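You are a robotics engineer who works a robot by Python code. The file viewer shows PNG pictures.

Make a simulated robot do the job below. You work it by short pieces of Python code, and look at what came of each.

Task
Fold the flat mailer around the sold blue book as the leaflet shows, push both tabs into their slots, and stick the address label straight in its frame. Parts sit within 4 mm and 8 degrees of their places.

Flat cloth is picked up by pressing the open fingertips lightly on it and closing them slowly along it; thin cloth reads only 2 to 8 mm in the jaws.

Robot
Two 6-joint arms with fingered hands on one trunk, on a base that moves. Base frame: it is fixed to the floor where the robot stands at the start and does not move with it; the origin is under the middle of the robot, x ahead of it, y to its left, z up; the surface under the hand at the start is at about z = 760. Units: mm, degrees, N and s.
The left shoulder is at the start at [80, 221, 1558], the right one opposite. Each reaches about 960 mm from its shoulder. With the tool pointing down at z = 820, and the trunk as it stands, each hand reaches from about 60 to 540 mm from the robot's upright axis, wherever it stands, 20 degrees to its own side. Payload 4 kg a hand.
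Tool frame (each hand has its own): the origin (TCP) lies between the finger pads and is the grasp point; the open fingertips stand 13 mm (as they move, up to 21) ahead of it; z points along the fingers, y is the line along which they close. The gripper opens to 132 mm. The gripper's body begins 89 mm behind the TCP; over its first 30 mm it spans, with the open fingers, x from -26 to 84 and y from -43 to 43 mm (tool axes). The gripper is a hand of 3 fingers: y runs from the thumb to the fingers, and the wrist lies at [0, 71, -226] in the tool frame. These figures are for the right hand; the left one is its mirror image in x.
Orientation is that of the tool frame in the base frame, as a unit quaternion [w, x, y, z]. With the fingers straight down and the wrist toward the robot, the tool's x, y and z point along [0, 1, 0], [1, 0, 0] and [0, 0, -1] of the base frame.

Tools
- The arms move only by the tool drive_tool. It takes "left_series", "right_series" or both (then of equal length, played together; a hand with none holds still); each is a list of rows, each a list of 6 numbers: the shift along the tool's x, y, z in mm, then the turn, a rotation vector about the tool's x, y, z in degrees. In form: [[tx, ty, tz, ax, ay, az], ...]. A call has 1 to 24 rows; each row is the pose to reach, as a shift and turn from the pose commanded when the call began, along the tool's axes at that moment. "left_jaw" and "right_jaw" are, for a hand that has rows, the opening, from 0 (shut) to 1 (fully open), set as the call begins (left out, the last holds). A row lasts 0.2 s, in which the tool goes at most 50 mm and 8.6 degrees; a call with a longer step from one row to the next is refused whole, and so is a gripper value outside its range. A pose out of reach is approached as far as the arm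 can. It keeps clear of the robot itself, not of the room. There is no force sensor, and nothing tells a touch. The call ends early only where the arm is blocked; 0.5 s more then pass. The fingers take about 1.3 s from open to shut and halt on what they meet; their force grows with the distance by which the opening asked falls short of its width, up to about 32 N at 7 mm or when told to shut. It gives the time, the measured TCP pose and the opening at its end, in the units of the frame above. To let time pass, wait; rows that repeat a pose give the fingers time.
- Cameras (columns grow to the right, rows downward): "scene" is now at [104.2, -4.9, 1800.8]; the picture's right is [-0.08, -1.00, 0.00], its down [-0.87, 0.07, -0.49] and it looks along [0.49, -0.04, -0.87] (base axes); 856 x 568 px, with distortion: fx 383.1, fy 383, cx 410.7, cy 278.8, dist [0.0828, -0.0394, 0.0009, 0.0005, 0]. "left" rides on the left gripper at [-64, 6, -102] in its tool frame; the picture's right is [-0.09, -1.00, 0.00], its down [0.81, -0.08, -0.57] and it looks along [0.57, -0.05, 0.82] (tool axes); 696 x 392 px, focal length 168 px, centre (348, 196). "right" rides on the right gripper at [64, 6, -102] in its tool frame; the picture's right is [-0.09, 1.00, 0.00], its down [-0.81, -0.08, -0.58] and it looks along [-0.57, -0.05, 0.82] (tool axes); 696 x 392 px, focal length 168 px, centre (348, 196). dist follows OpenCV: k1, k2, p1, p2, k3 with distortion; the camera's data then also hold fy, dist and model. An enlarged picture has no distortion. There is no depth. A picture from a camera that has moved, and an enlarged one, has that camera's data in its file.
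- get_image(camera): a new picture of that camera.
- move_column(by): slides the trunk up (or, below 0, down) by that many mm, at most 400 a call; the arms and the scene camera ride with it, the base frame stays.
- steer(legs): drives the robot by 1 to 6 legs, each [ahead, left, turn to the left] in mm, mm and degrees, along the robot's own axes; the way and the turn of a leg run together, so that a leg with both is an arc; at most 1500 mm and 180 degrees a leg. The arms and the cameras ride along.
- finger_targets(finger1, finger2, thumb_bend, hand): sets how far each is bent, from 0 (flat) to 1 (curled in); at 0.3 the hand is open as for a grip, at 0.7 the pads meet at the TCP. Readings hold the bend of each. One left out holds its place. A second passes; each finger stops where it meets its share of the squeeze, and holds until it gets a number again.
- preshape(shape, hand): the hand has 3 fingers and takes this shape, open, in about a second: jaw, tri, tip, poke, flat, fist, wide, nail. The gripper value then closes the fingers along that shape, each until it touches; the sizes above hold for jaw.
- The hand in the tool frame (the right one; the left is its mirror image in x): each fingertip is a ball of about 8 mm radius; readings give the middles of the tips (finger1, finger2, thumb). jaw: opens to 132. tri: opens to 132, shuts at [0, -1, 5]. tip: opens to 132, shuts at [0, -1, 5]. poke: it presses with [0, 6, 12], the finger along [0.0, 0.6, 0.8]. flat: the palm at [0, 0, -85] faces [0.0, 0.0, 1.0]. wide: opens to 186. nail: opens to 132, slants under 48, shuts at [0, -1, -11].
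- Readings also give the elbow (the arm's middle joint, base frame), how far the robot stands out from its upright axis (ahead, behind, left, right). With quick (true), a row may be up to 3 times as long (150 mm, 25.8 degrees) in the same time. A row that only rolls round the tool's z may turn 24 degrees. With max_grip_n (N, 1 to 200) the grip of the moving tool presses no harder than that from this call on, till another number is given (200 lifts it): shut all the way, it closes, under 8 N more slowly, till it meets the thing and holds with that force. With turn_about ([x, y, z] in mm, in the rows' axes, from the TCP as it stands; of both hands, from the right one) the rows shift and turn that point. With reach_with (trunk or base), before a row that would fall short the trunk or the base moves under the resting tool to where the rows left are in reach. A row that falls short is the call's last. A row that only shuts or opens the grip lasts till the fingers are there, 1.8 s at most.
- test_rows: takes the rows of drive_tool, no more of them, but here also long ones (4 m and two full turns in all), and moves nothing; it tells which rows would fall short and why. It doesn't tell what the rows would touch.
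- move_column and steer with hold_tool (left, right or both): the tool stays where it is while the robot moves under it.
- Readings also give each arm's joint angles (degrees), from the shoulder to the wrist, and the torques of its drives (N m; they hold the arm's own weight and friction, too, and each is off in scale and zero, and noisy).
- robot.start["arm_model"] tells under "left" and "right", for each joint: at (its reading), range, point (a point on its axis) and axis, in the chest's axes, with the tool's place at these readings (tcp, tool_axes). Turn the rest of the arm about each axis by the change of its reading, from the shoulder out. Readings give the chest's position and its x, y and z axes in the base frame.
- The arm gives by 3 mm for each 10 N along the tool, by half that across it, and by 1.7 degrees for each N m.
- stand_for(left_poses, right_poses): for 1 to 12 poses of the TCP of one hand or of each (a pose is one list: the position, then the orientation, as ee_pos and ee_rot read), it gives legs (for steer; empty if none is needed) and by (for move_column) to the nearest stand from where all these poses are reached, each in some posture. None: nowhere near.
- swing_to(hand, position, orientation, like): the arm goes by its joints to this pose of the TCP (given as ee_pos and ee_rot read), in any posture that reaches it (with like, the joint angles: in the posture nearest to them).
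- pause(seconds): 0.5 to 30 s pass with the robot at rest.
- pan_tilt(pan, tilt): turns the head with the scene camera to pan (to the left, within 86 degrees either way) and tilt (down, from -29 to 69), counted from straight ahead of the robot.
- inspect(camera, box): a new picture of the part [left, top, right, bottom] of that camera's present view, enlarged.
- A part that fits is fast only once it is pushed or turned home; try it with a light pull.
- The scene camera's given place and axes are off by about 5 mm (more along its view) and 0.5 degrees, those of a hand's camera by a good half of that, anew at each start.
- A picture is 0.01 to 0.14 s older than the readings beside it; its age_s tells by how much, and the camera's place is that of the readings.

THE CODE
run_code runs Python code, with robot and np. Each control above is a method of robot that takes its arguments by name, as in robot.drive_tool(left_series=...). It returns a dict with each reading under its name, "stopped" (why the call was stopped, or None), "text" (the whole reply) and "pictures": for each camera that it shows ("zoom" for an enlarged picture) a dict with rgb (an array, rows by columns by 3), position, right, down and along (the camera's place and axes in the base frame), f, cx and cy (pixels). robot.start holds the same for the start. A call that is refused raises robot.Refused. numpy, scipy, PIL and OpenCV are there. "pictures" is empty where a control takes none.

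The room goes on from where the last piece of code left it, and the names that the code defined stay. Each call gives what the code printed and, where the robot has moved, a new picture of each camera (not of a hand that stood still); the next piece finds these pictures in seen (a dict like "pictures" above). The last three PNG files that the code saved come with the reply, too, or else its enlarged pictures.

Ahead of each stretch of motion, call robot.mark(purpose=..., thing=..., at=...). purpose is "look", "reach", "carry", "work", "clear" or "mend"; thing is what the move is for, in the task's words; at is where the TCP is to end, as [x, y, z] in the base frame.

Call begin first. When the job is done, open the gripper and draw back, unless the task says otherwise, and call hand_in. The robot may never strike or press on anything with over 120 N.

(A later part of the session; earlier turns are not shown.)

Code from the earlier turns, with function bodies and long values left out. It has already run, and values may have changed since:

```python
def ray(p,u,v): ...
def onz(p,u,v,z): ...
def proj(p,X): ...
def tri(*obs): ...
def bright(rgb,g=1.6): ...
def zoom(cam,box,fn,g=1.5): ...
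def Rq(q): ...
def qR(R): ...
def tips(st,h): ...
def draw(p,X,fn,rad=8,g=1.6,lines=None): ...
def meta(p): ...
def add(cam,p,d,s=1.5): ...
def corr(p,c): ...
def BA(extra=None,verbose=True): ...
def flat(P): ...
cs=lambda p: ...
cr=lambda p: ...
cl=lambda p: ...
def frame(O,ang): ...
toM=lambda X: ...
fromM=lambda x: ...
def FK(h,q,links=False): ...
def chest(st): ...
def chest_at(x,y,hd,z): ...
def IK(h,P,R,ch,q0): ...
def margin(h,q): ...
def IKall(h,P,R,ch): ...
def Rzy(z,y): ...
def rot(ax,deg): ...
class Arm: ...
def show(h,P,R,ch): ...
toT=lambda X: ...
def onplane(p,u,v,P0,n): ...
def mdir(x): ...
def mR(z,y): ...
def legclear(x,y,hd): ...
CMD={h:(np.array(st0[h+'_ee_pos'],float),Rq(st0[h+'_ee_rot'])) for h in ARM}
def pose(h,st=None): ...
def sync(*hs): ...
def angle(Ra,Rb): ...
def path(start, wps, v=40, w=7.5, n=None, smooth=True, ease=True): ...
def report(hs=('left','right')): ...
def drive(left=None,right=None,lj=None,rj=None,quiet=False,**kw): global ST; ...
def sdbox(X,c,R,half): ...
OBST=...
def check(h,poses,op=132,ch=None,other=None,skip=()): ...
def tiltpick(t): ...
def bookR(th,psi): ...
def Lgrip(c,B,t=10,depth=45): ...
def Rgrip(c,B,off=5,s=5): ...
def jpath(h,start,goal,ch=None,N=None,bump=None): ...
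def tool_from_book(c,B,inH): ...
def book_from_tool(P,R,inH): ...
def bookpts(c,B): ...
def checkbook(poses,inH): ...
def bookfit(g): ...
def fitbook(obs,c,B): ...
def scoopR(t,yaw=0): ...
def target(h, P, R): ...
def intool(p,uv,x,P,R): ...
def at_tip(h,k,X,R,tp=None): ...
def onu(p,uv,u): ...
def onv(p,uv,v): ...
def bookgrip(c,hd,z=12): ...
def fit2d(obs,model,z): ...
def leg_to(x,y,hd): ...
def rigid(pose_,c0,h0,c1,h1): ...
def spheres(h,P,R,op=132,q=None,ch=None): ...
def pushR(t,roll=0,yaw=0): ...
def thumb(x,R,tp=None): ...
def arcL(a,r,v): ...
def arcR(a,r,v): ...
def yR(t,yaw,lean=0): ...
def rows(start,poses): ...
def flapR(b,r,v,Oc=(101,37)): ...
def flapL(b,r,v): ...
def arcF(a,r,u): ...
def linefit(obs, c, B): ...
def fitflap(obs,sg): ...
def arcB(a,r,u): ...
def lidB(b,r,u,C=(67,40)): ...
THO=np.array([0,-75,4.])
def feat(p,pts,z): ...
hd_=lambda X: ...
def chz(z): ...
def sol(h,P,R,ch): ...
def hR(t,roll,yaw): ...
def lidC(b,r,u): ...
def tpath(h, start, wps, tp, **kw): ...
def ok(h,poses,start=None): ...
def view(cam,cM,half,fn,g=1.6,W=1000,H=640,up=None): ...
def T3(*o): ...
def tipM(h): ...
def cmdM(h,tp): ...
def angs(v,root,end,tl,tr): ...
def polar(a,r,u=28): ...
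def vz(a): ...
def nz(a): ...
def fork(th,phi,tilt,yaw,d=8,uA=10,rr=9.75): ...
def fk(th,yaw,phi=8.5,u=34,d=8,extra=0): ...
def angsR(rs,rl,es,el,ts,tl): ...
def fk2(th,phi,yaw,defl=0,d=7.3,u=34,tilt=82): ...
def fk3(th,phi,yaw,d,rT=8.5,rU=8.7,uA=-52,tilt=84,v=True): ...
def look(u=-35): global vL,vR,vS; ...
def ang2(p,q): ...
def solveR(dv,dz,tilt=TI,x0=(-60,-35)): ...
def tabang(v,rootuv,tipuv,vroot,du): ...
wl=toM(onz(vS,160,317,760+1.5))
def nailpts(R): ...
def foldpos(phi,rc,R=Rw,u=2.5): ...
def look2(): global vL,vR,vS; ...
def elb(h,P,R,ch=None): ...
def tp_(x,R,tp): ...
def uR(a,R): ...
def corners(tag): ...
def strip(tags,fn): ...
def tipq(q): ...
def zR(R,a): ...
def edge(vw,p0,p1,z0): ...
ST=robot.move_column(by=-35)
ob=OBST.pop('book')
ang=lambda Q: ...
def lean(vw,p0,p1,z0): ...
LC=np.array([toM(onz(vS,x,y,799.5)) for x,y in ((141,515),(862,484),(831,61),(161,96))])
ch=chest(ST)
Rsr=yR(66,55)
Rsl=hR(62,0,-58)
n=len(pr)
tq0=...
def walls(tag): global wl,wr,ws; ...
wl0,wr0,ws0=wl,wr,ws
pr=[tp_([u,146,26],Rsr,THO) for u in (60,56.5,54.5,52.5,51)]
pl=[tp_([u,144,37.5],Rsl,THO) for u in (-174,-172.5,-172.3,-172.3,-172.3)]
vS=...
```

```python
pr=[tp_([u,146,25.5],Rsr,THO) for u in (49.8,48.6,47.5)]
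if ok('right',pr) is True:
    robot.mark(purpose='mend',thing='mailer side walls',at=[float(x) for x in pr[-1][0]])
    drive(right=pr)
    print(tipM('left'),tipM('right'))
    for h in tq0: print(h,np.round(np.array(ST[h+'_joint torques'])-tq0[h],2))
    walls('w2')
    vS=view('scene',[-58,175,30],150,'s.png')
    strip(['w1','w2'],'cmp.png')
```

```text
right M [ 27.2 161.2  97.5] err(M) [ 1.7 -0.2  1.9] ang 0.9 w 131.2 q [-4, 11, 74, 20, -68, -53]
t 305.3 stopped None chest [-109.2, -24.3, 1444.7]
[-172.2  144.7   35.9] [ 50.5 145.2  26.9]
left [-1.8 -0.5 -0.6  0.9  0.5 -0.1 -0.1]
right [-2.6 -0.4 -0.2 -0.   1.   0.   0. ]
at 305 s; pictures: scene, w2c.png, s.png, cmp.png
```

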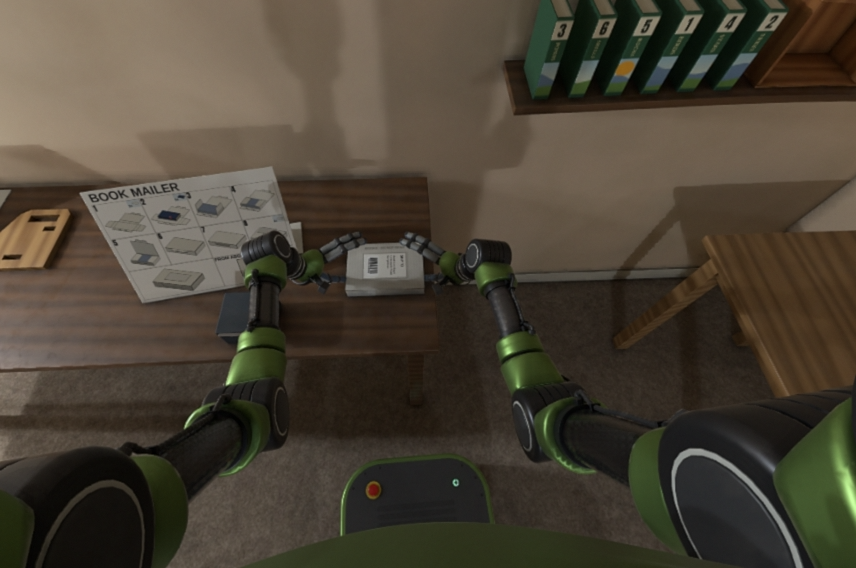

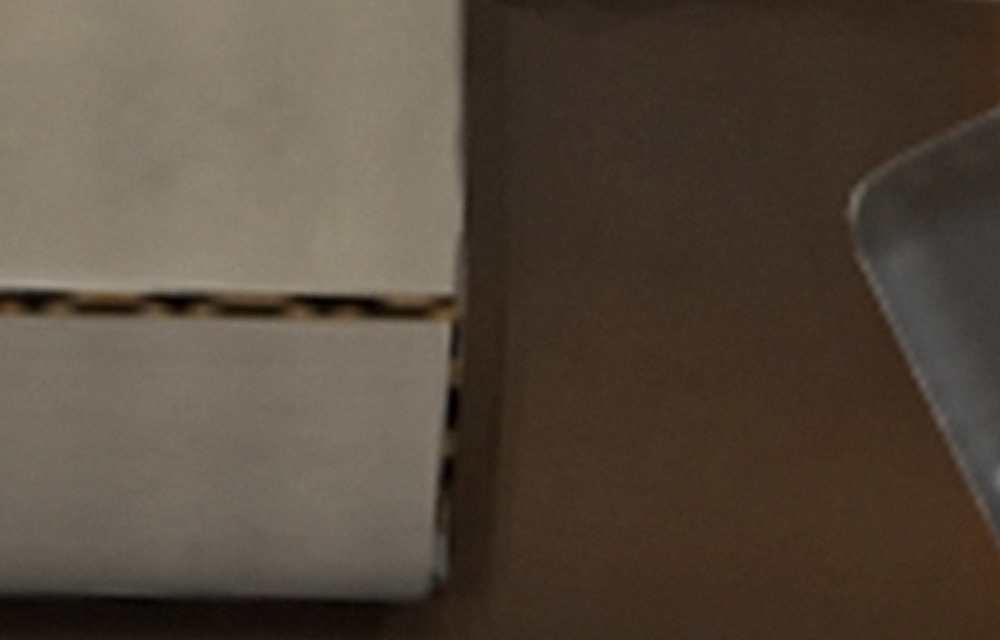

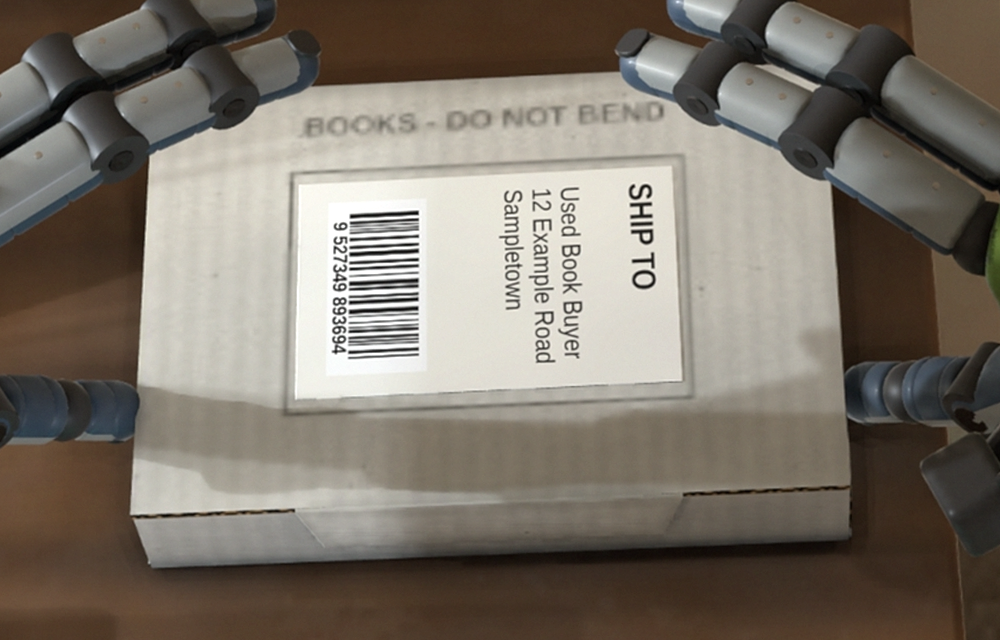

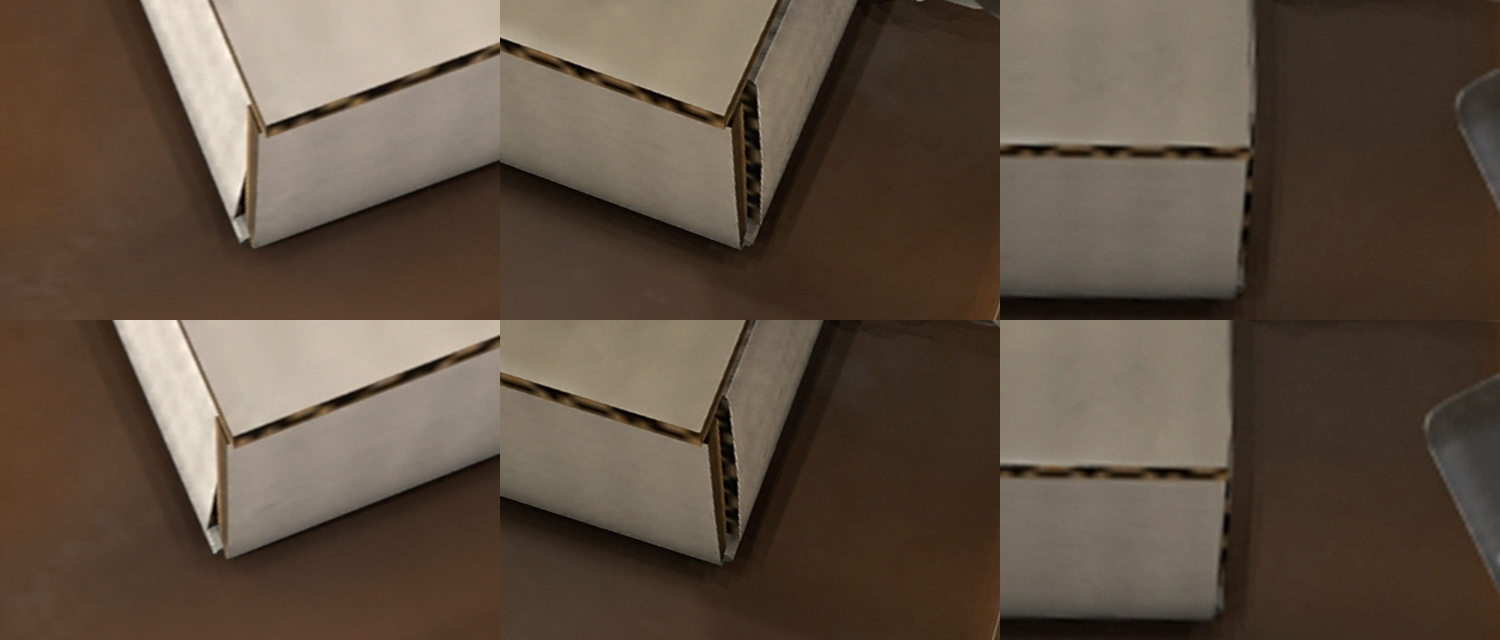

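```python
pr=[tp_([u,146,25],Rsr,THO) for u in (46.7,46,45.3)]
pl=[tp_([u,144,z],Rsl,THO) for u,z in ((-171.6,38.5),(-170.9,39.2),(-170.3,39.5))]
if ok('right',pr) is True and ok('left',pl) is True:
    robot.mark(purpose='mend',thing='mailer side walls',at=[float(x) for x in pr[-1][0]])
    drive(left=pl,right=pr)
    print(tipM('left'),tipM('right'))
    for h in tq0: print(h,np.round(np.array(ST[h+'_joint torques'])-tq0[h],2))
    walls('w3')
    vS=view('scene',[-58,175,30],150,'s.png')
    strip(['w2','w3'],'cmp.png')
```

```text
left M [-143.2  163.3  106.5] err(M) [ 0.2  2.6 -1.1] ang 0.6 w 131.9 q [5, 17, 69, 20, -78, -69]
right M [ 26.2 160.6  96.9] err(M) [ 2.9 -0.8  1.8] ang 1.1 w 131.5 q [-4, 11, 74, 19, -68, -52]
t 306.4 stopped None chest [-109.0, -24.2, 1444.8]
[-172.2  146.5   36. ] [ 49.8 144.5  27. ]
left [-2.4 -0.9 -0.5  1.2  0.9 -0.4  0. ]
right [-4.  -0.2  0.2  0.5  1.3 -0.1 -0.1]
at 306 s; pictures: scene, w3c.png, s.png, cmp.png
```

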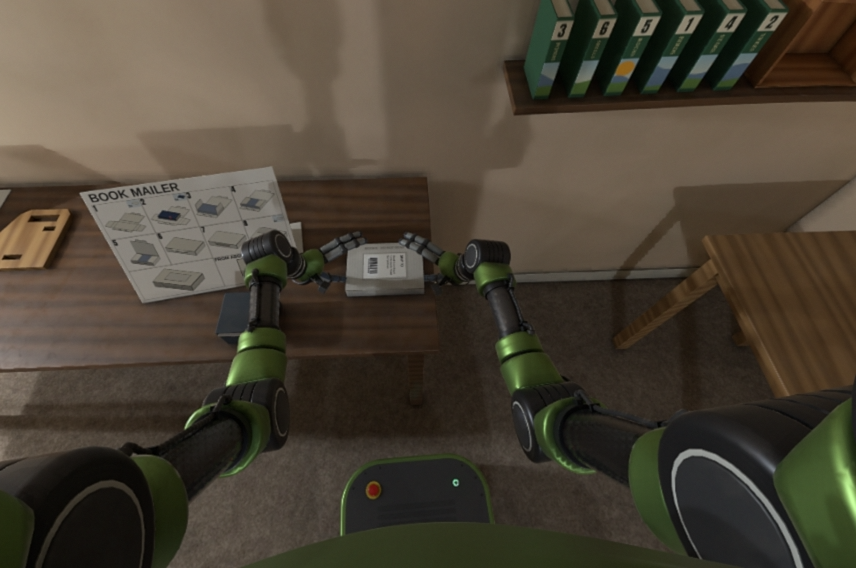

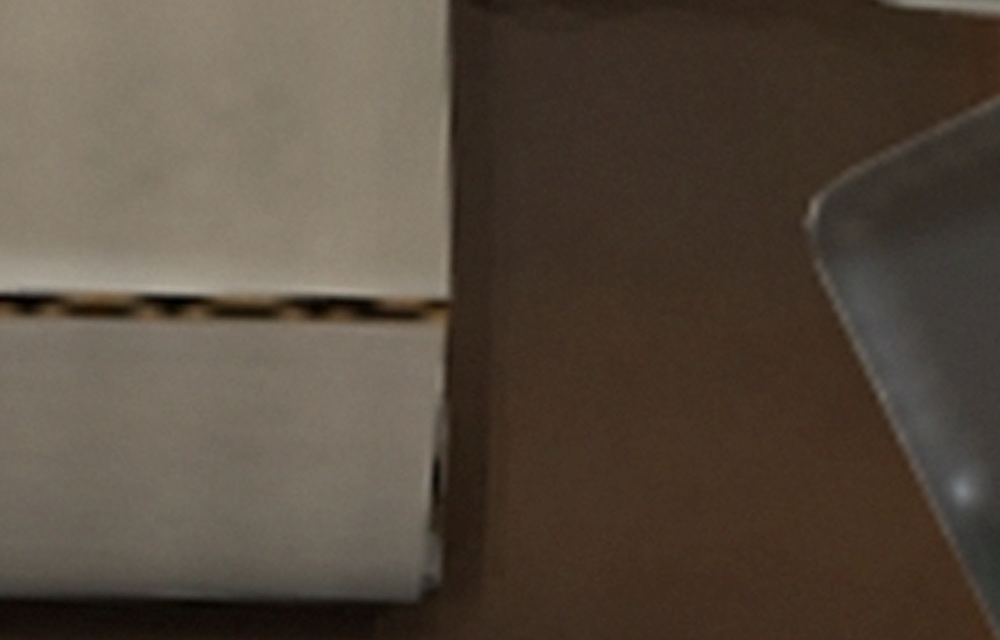

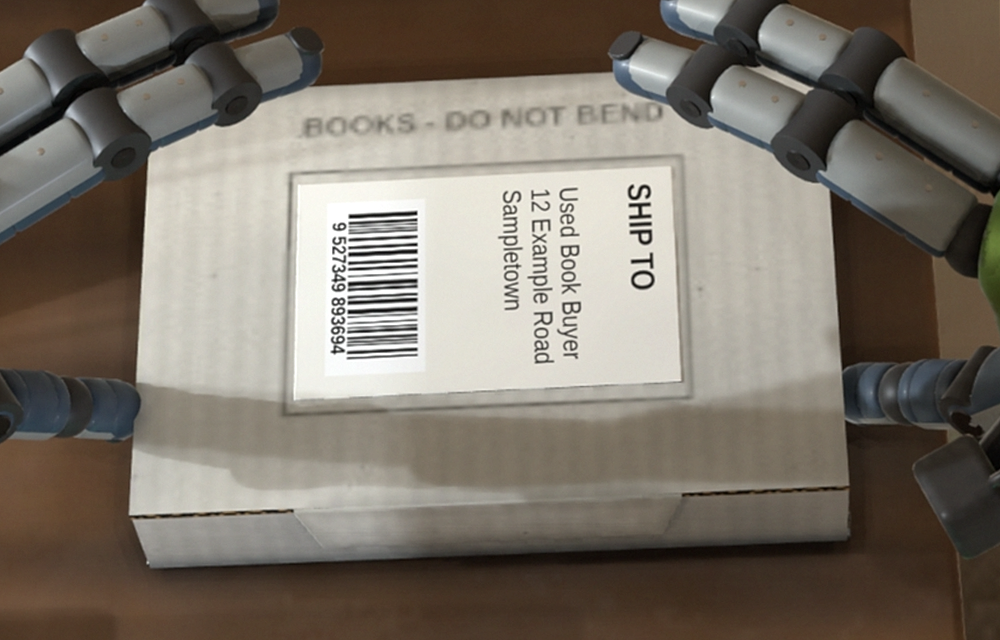

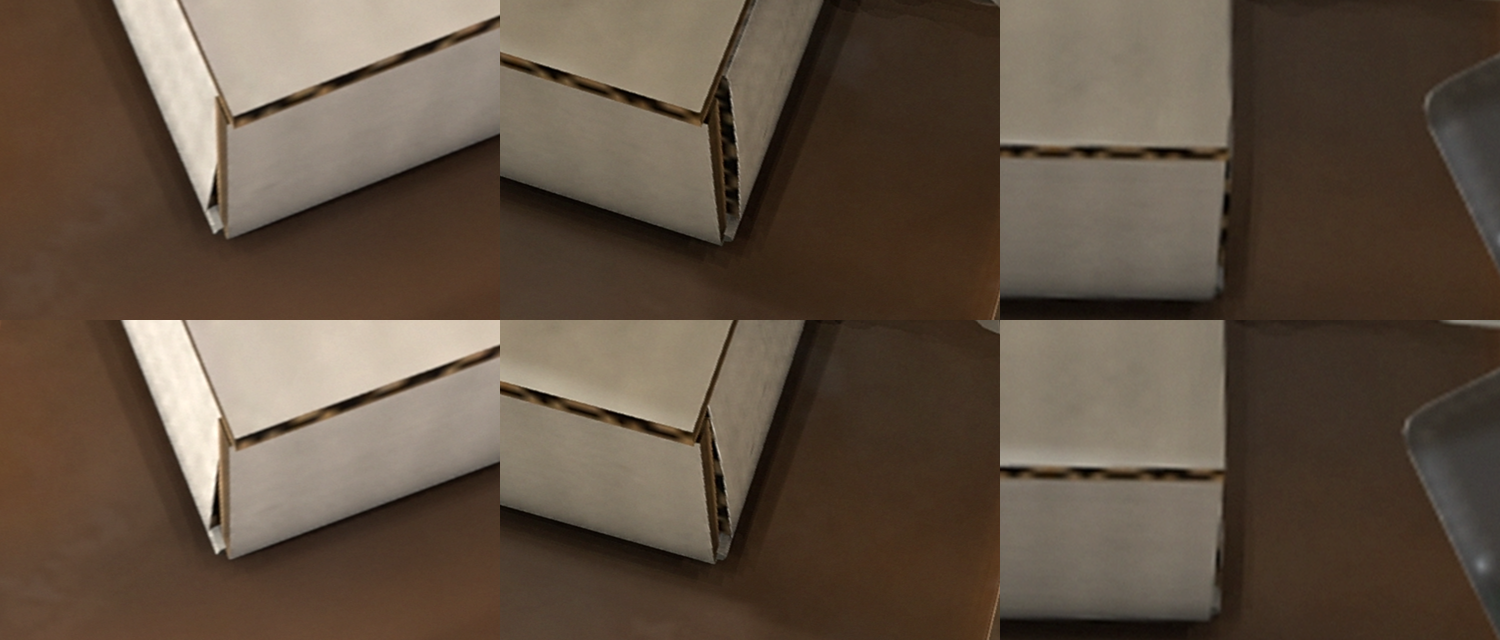

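```python
wl=view('left',[-165,112,20],18,'a.png',g=1.7)
wlb=view('left',[-166,254,20],25,'b.png',g=1.9)
wr=view('right',[43,114,20],20,'c.png',g=1.9)
```

```text
at 306 s; pictures: a.png, b.png, c.png
```

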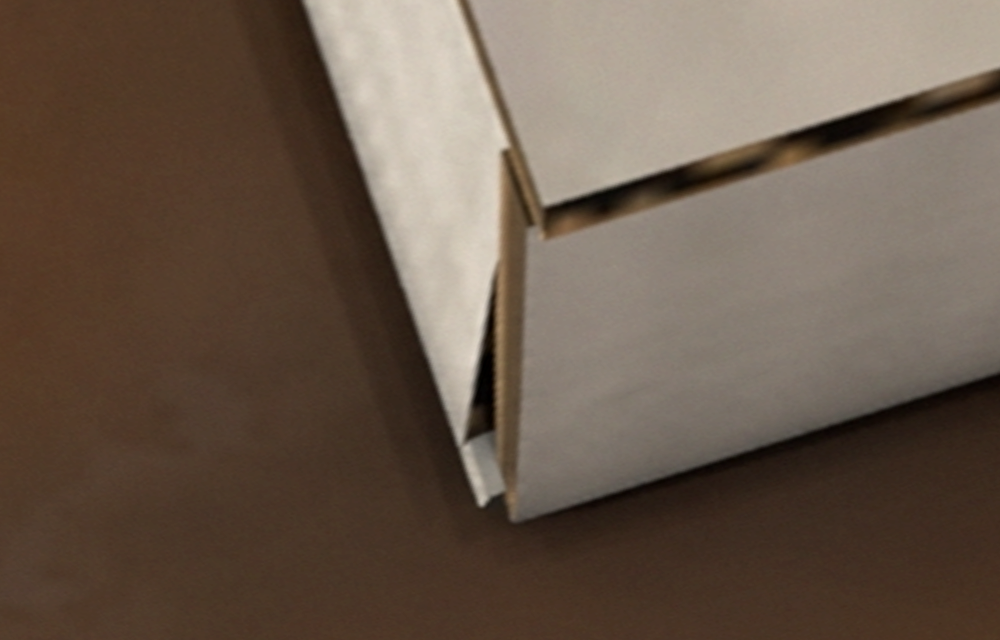

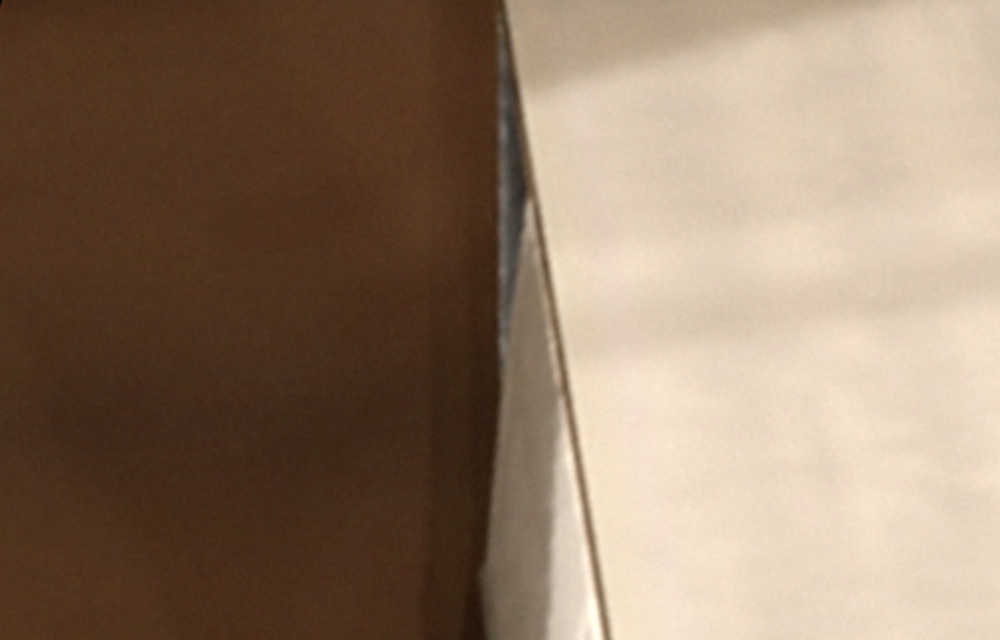

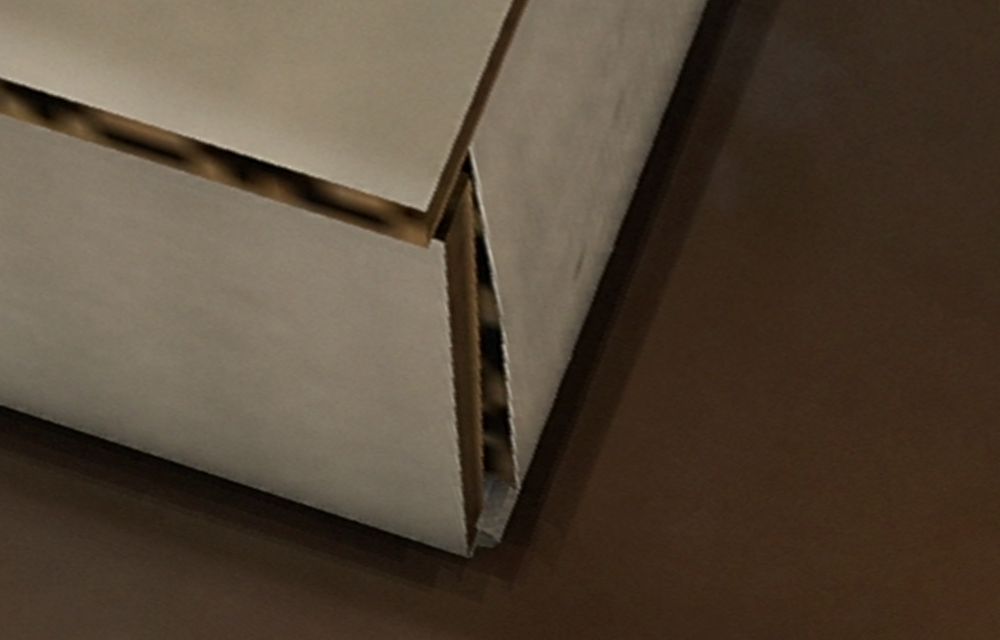

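```python
print('left front',lean(wl,(464,445),(498,258),2.5),'left back',lean(wlb,(482,570),(529,195),2.5))
print('right',lean(wr,(519,487),(470,150),2.5))
print('before: left',lean(wl0,(474,412),(502,312),2.5),'right',lean(wr0,(514,462),(576,200),2.5))
```

```text
left front (array([-165.9,  113.8,    2.5]), np.float64(1.44), np.float64(18.8), np.float64(4.4)) left back (array([-166.8,  255.9,    2.5]), np.float64(2.39), np.float64(23.7), np.float64(5.8))
right (array([ 43.8, 114.4,   2.5]), np.float64(-2.06), np.float64(30.5), np.float64(-3.9))
before: left (array([-162.8,  113.5,    2.5]), np.float64(1.63), np.float64(12.2), np.float64(7.6)) right (array([ 46.6, 114.5,   2.5]), np.float64(3.22), np.float64(32.4), np.float64(5.7))
at 306 s; pictures: none, as the robot has not moved
```

```python
pr=[tp_([u,146,25],Rsr,THO) for u in (44.4,44.2,44.2)]
pl=[tp_([u,144,39.5],Rsl,THO) for u in (-170,-170,-170)]
pr_=[tp_(x,Rsr,THO) for x in ([48,146,25.5],[55,145,27],[66,143,32])]
pl_=[tp_(x,Rsl,THO) for x in ([-173,144,39.5],[-177,143,41],[-183,142,45])]
if ok('right',pr+pr_) is True and ok('left',pl+pl_) is True:
    robot.mark(purpose='mend',thing='mailer side walls',at=[float(x) for x in pr[-1][0]])
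    drive(left=pl,right=pr,quiet=True)
    robot.mark(purpose='clear',thing='mailer',at=[float(x) for x in pr_[-1][0]])
    drive(left=pl_,right=pr_)
    wl=view('left',[-165,112,20],18,'a.png',g=1.7)
    wlb=view('left',[-166,254,20],25,'b.png',g=1.9)
    wr=view('right',[43,114,20],20,'c.png',g=1.9)
```

```text
left M [-152.8  157.6  112.6] err(M) [ 3.4 -1.2 -0.5] ang 0.4 w 131.7 q [6, 17, 70, 21, -79, -70]
right M [ 42.7 158.5 102.6] err(M) [-1.3  0.1  0.5] ang 0.1 w 131.0 q [-2, 10, 76, 21, -70, -54]
t 308.8 stopped None chest [-109.1, -24.0, 1444.8]
at 309 s; pictures: scene, right, left, a.png, b.png, c.png
```

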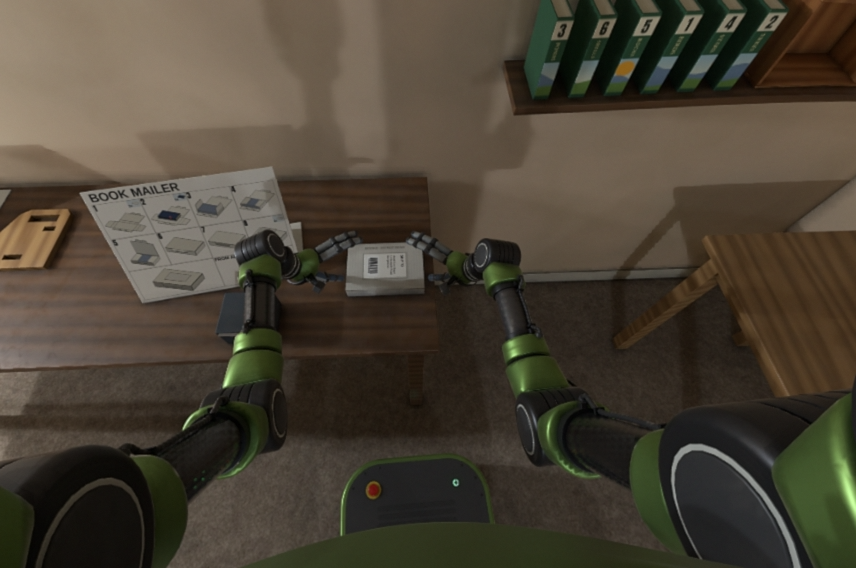

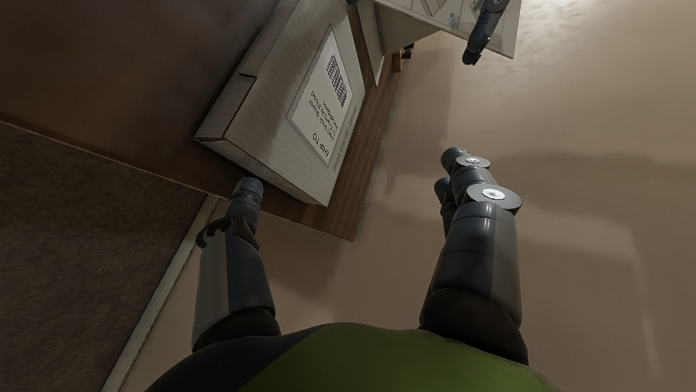

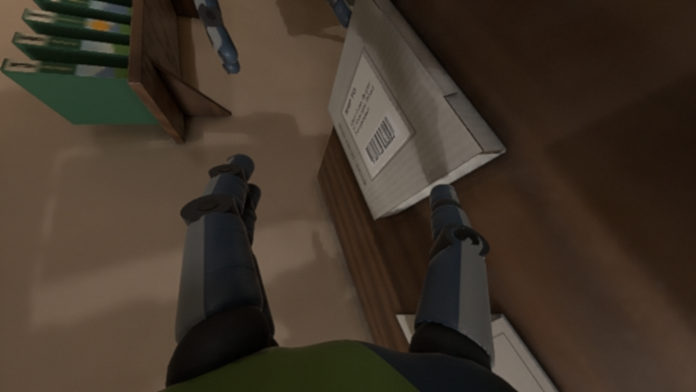

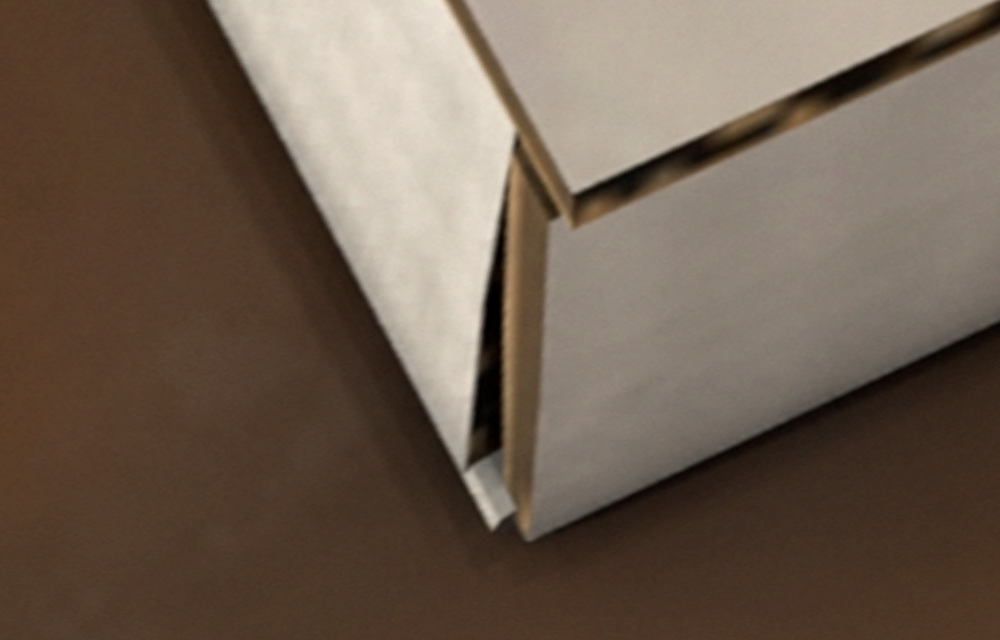

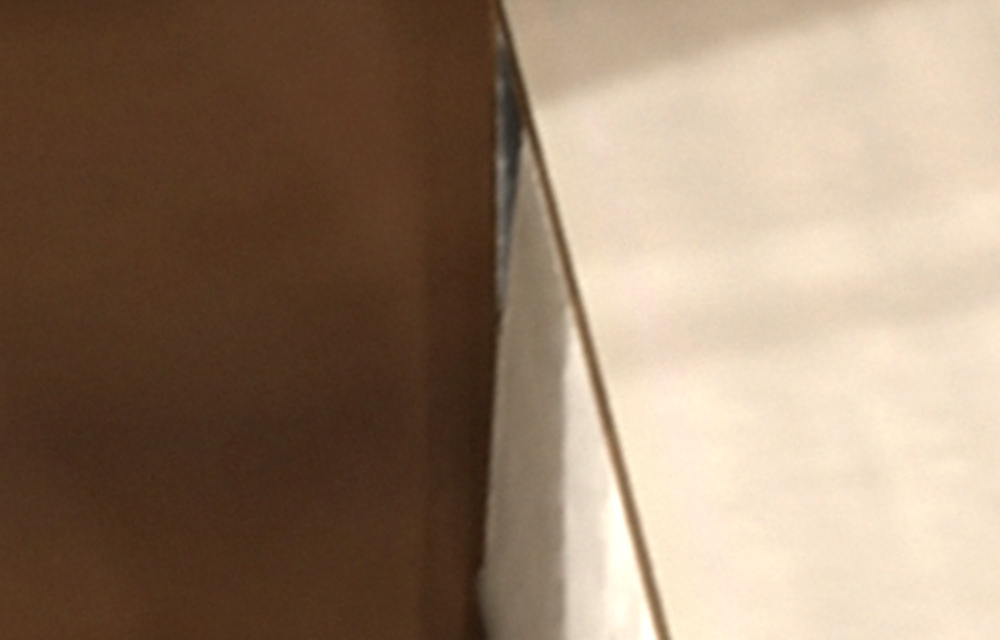

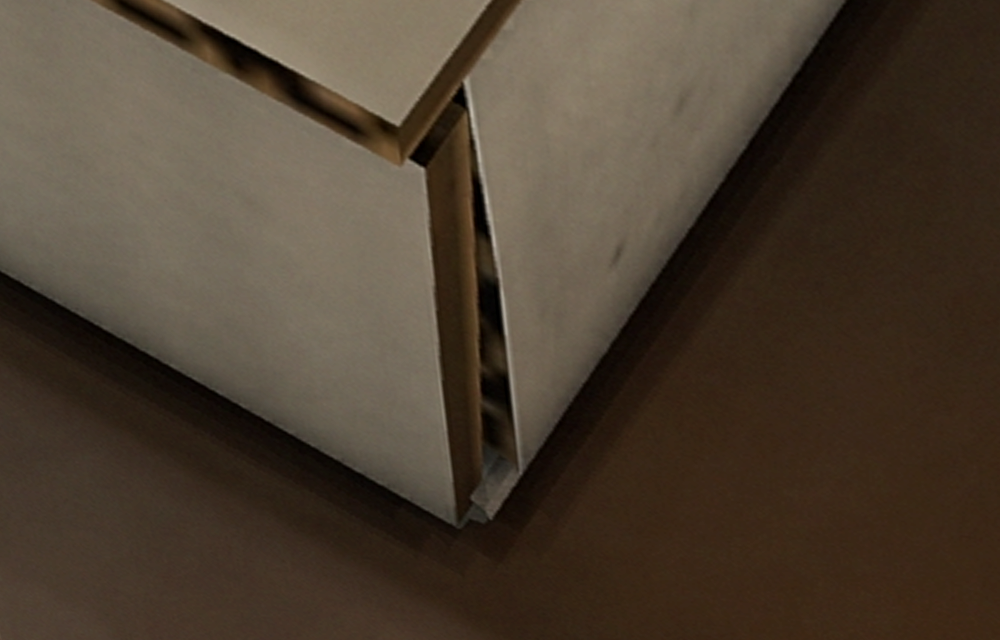

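```python
print('left front',lean(wl,(466,470),(516,138),2.5),'left back',lean(wlb,(481,575),(526,128),2.5))
print('right',lean(wr,(523,470),(467,80),2.5))
print('front wall L',lean(wl,(531,541),(549,220),1.0),'front wall R',lean(wr,(459,528),(426,168),1.0))
```

```text
left front (array([-165.8,  113.4,    2.5]), np.float64(2.12), np.float64(29.0), np.float64(4.2)) left back (array([-166.8,  255.4,    2.5]), np.float64(2.29), np.float64(28.0), np.float64(4.7))
right (array([ 43. , 115.9,   2.5]), np.float64(-2.63), np.float64(31.2), np.float64(-4.8))
front wall L (array([-164.6,  110. ,    1. ]), np.float64(0.45), np.float64(30.9), np.float64(0.8)) front wall R (array([ 41.8, 112.6,   1. ]), np.float64(-1.08), np.float64(31.3), np.float64(-2.0))
at 309 s; pictures: none, as the robot has not moved
```

```python
OBST['book']=(fromM([-61.5,182.5,20]),ob[1],ob[2])
pr=path(CMD['right'],[(fromM([75,130,140]),Rsr),(fromM([130,30,190]),yR(58,50))],v=34)
n=len(pr)
pl=path(CMD['left'],[(fromM([-180,130,150]),Rsl),(fromM([-235,30,195]),hR(62,0,-62))],n=n)
print(n,ok('right',pr),ok('left',pl))
check('right',pr,132,other=(pl,132)); check('left',pl,132); print(elb('left',*pl[-1]),elb('right',*pr[-1]))
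if ok('right',pr) is True and ok('left',pl) is True:
    robot.mark(purpose='clear',thing='mailer',at=[float(x) for x in pr[-1][0]])
    drive(left=pl,right=pr)
    vS=view('scene',[-61,175,30],150,'s.png')
    vL=view('left',[-120,165,20],130,'l.png',g=1.8)
    vR=view('right',[-30,150,20],140,'r.png',g=1.8)
```

```text
7 True True
right 7 rows; margin (20, 6, [7, -9, 115, 15, -95, -51]) jump 7 end [7, -9, 115, 15, -95, -51] {'table': (36, 0, 10), 'book': (22, 0, 10), 'hand': (125, 0, (0, 5))}
left 7 rows; margin (13, 6, [22, 3, 101, 22, -102, -81]) jump 7 end [22, 3, 101, 22, -102, -81] {'table': (49, 0, 10), 'book': (19, 0, 10), 'disp': (74, 6, 11)}
([22, 3, 101, 22, -102, -81], [130.0, 242.0, -372.0]) ([7, -9, 115, 15, -95, -51], [57.0, -219.0, -376.0])
left M [-231.5   29.5  193. ] err(M) [ 3.5 -0.5 -2. ] ang 0.5 w 131.7 q [22, 3, 102, 23, -103, -81]
right M [130.9  30.8 190.6] err(M) [0.9 0.8 0.6] ang 0.4 w 131.0 q [7, -9, 116, 14, -96, -51]
t 310.8 stopped None chest [-109.4, -23.3, 1446.4]
at 311 s; pictures: scene, right, left, s.png, l.png, r.png
```

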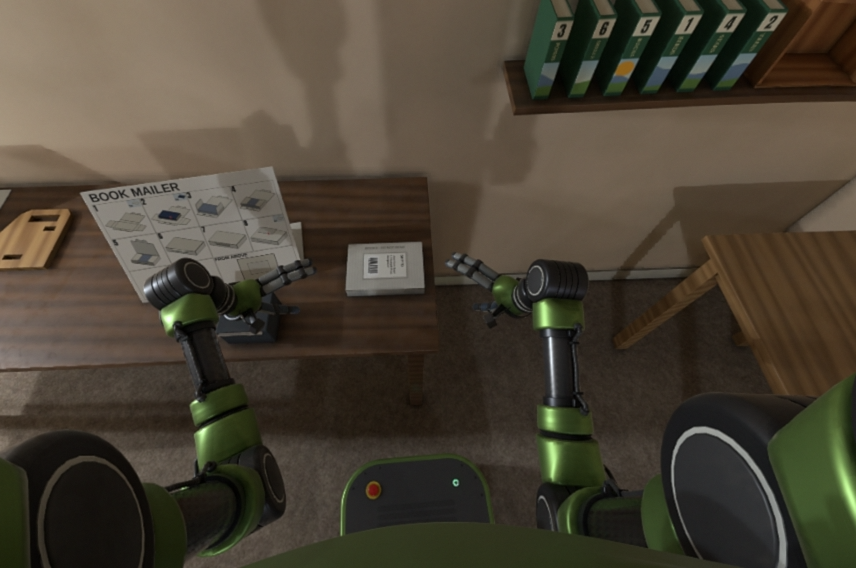

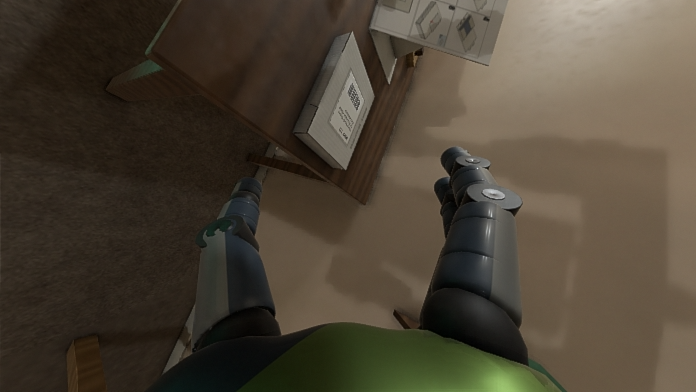

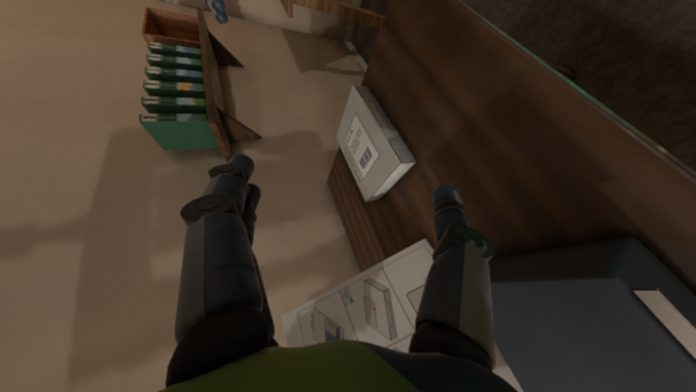

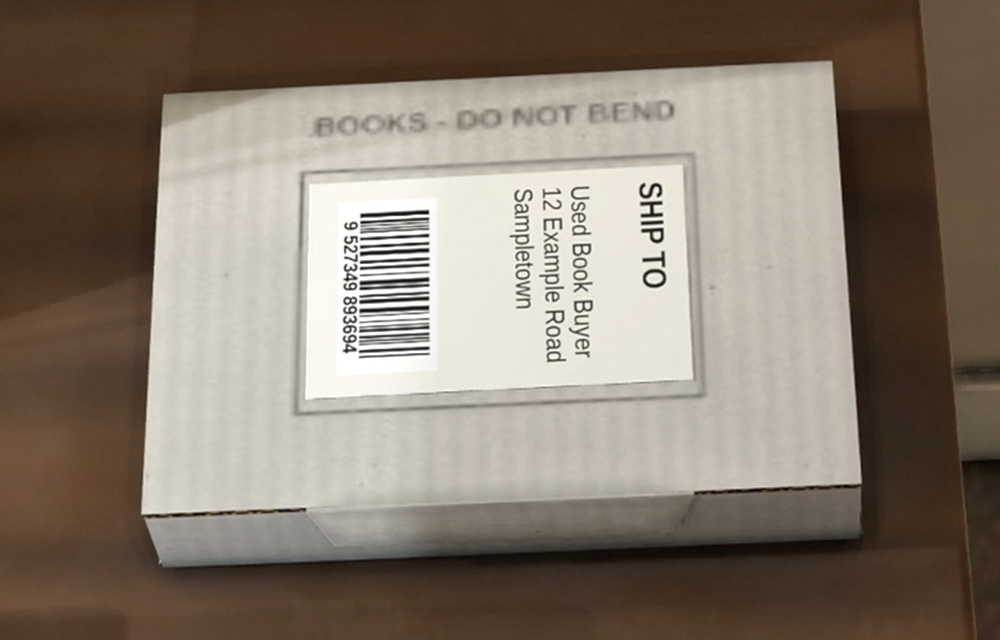

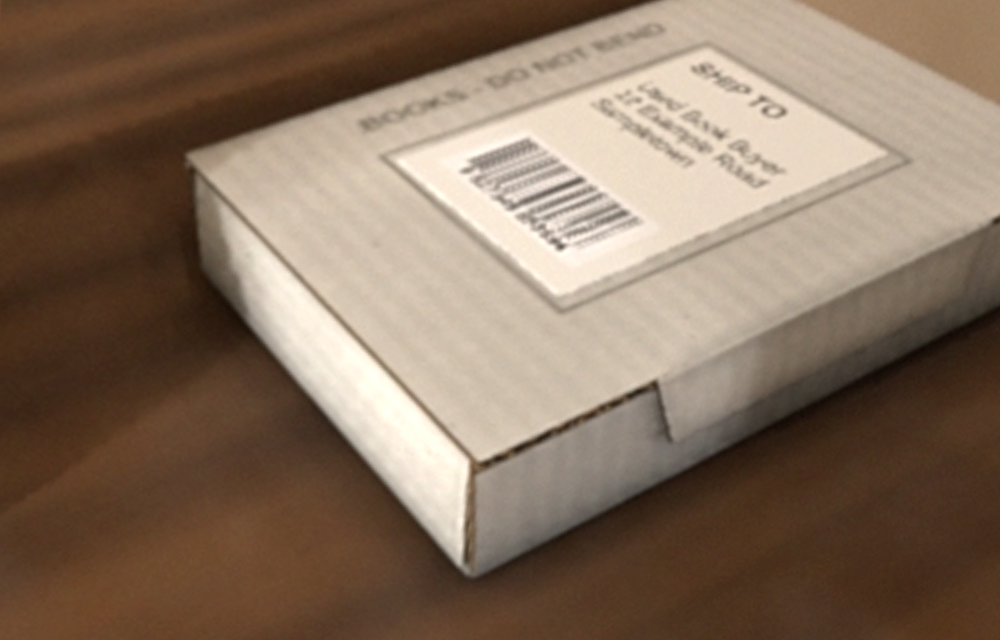

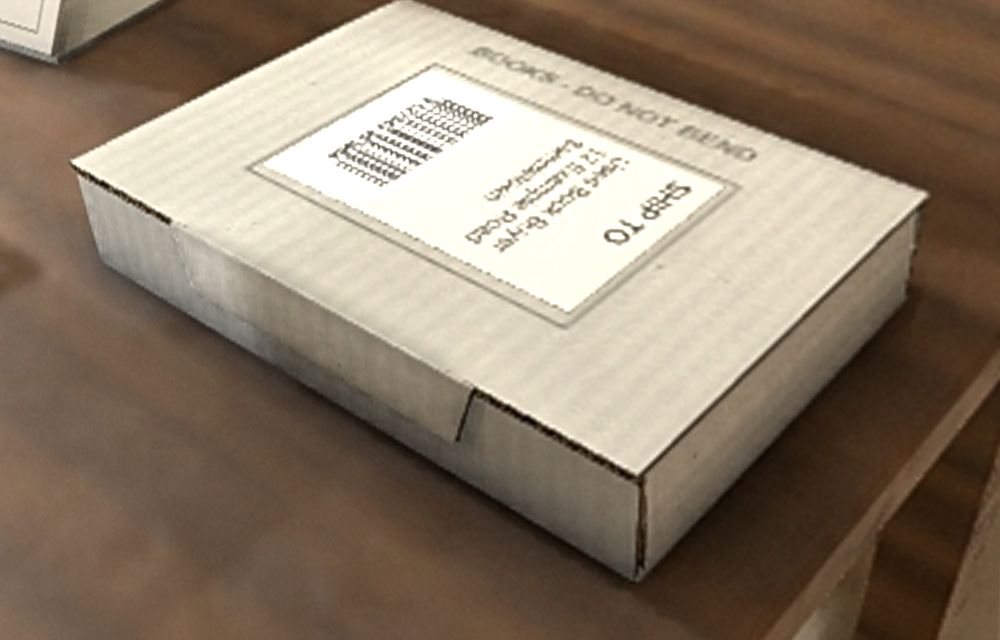

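Request:
hand_in()

```text
Handed in.
```

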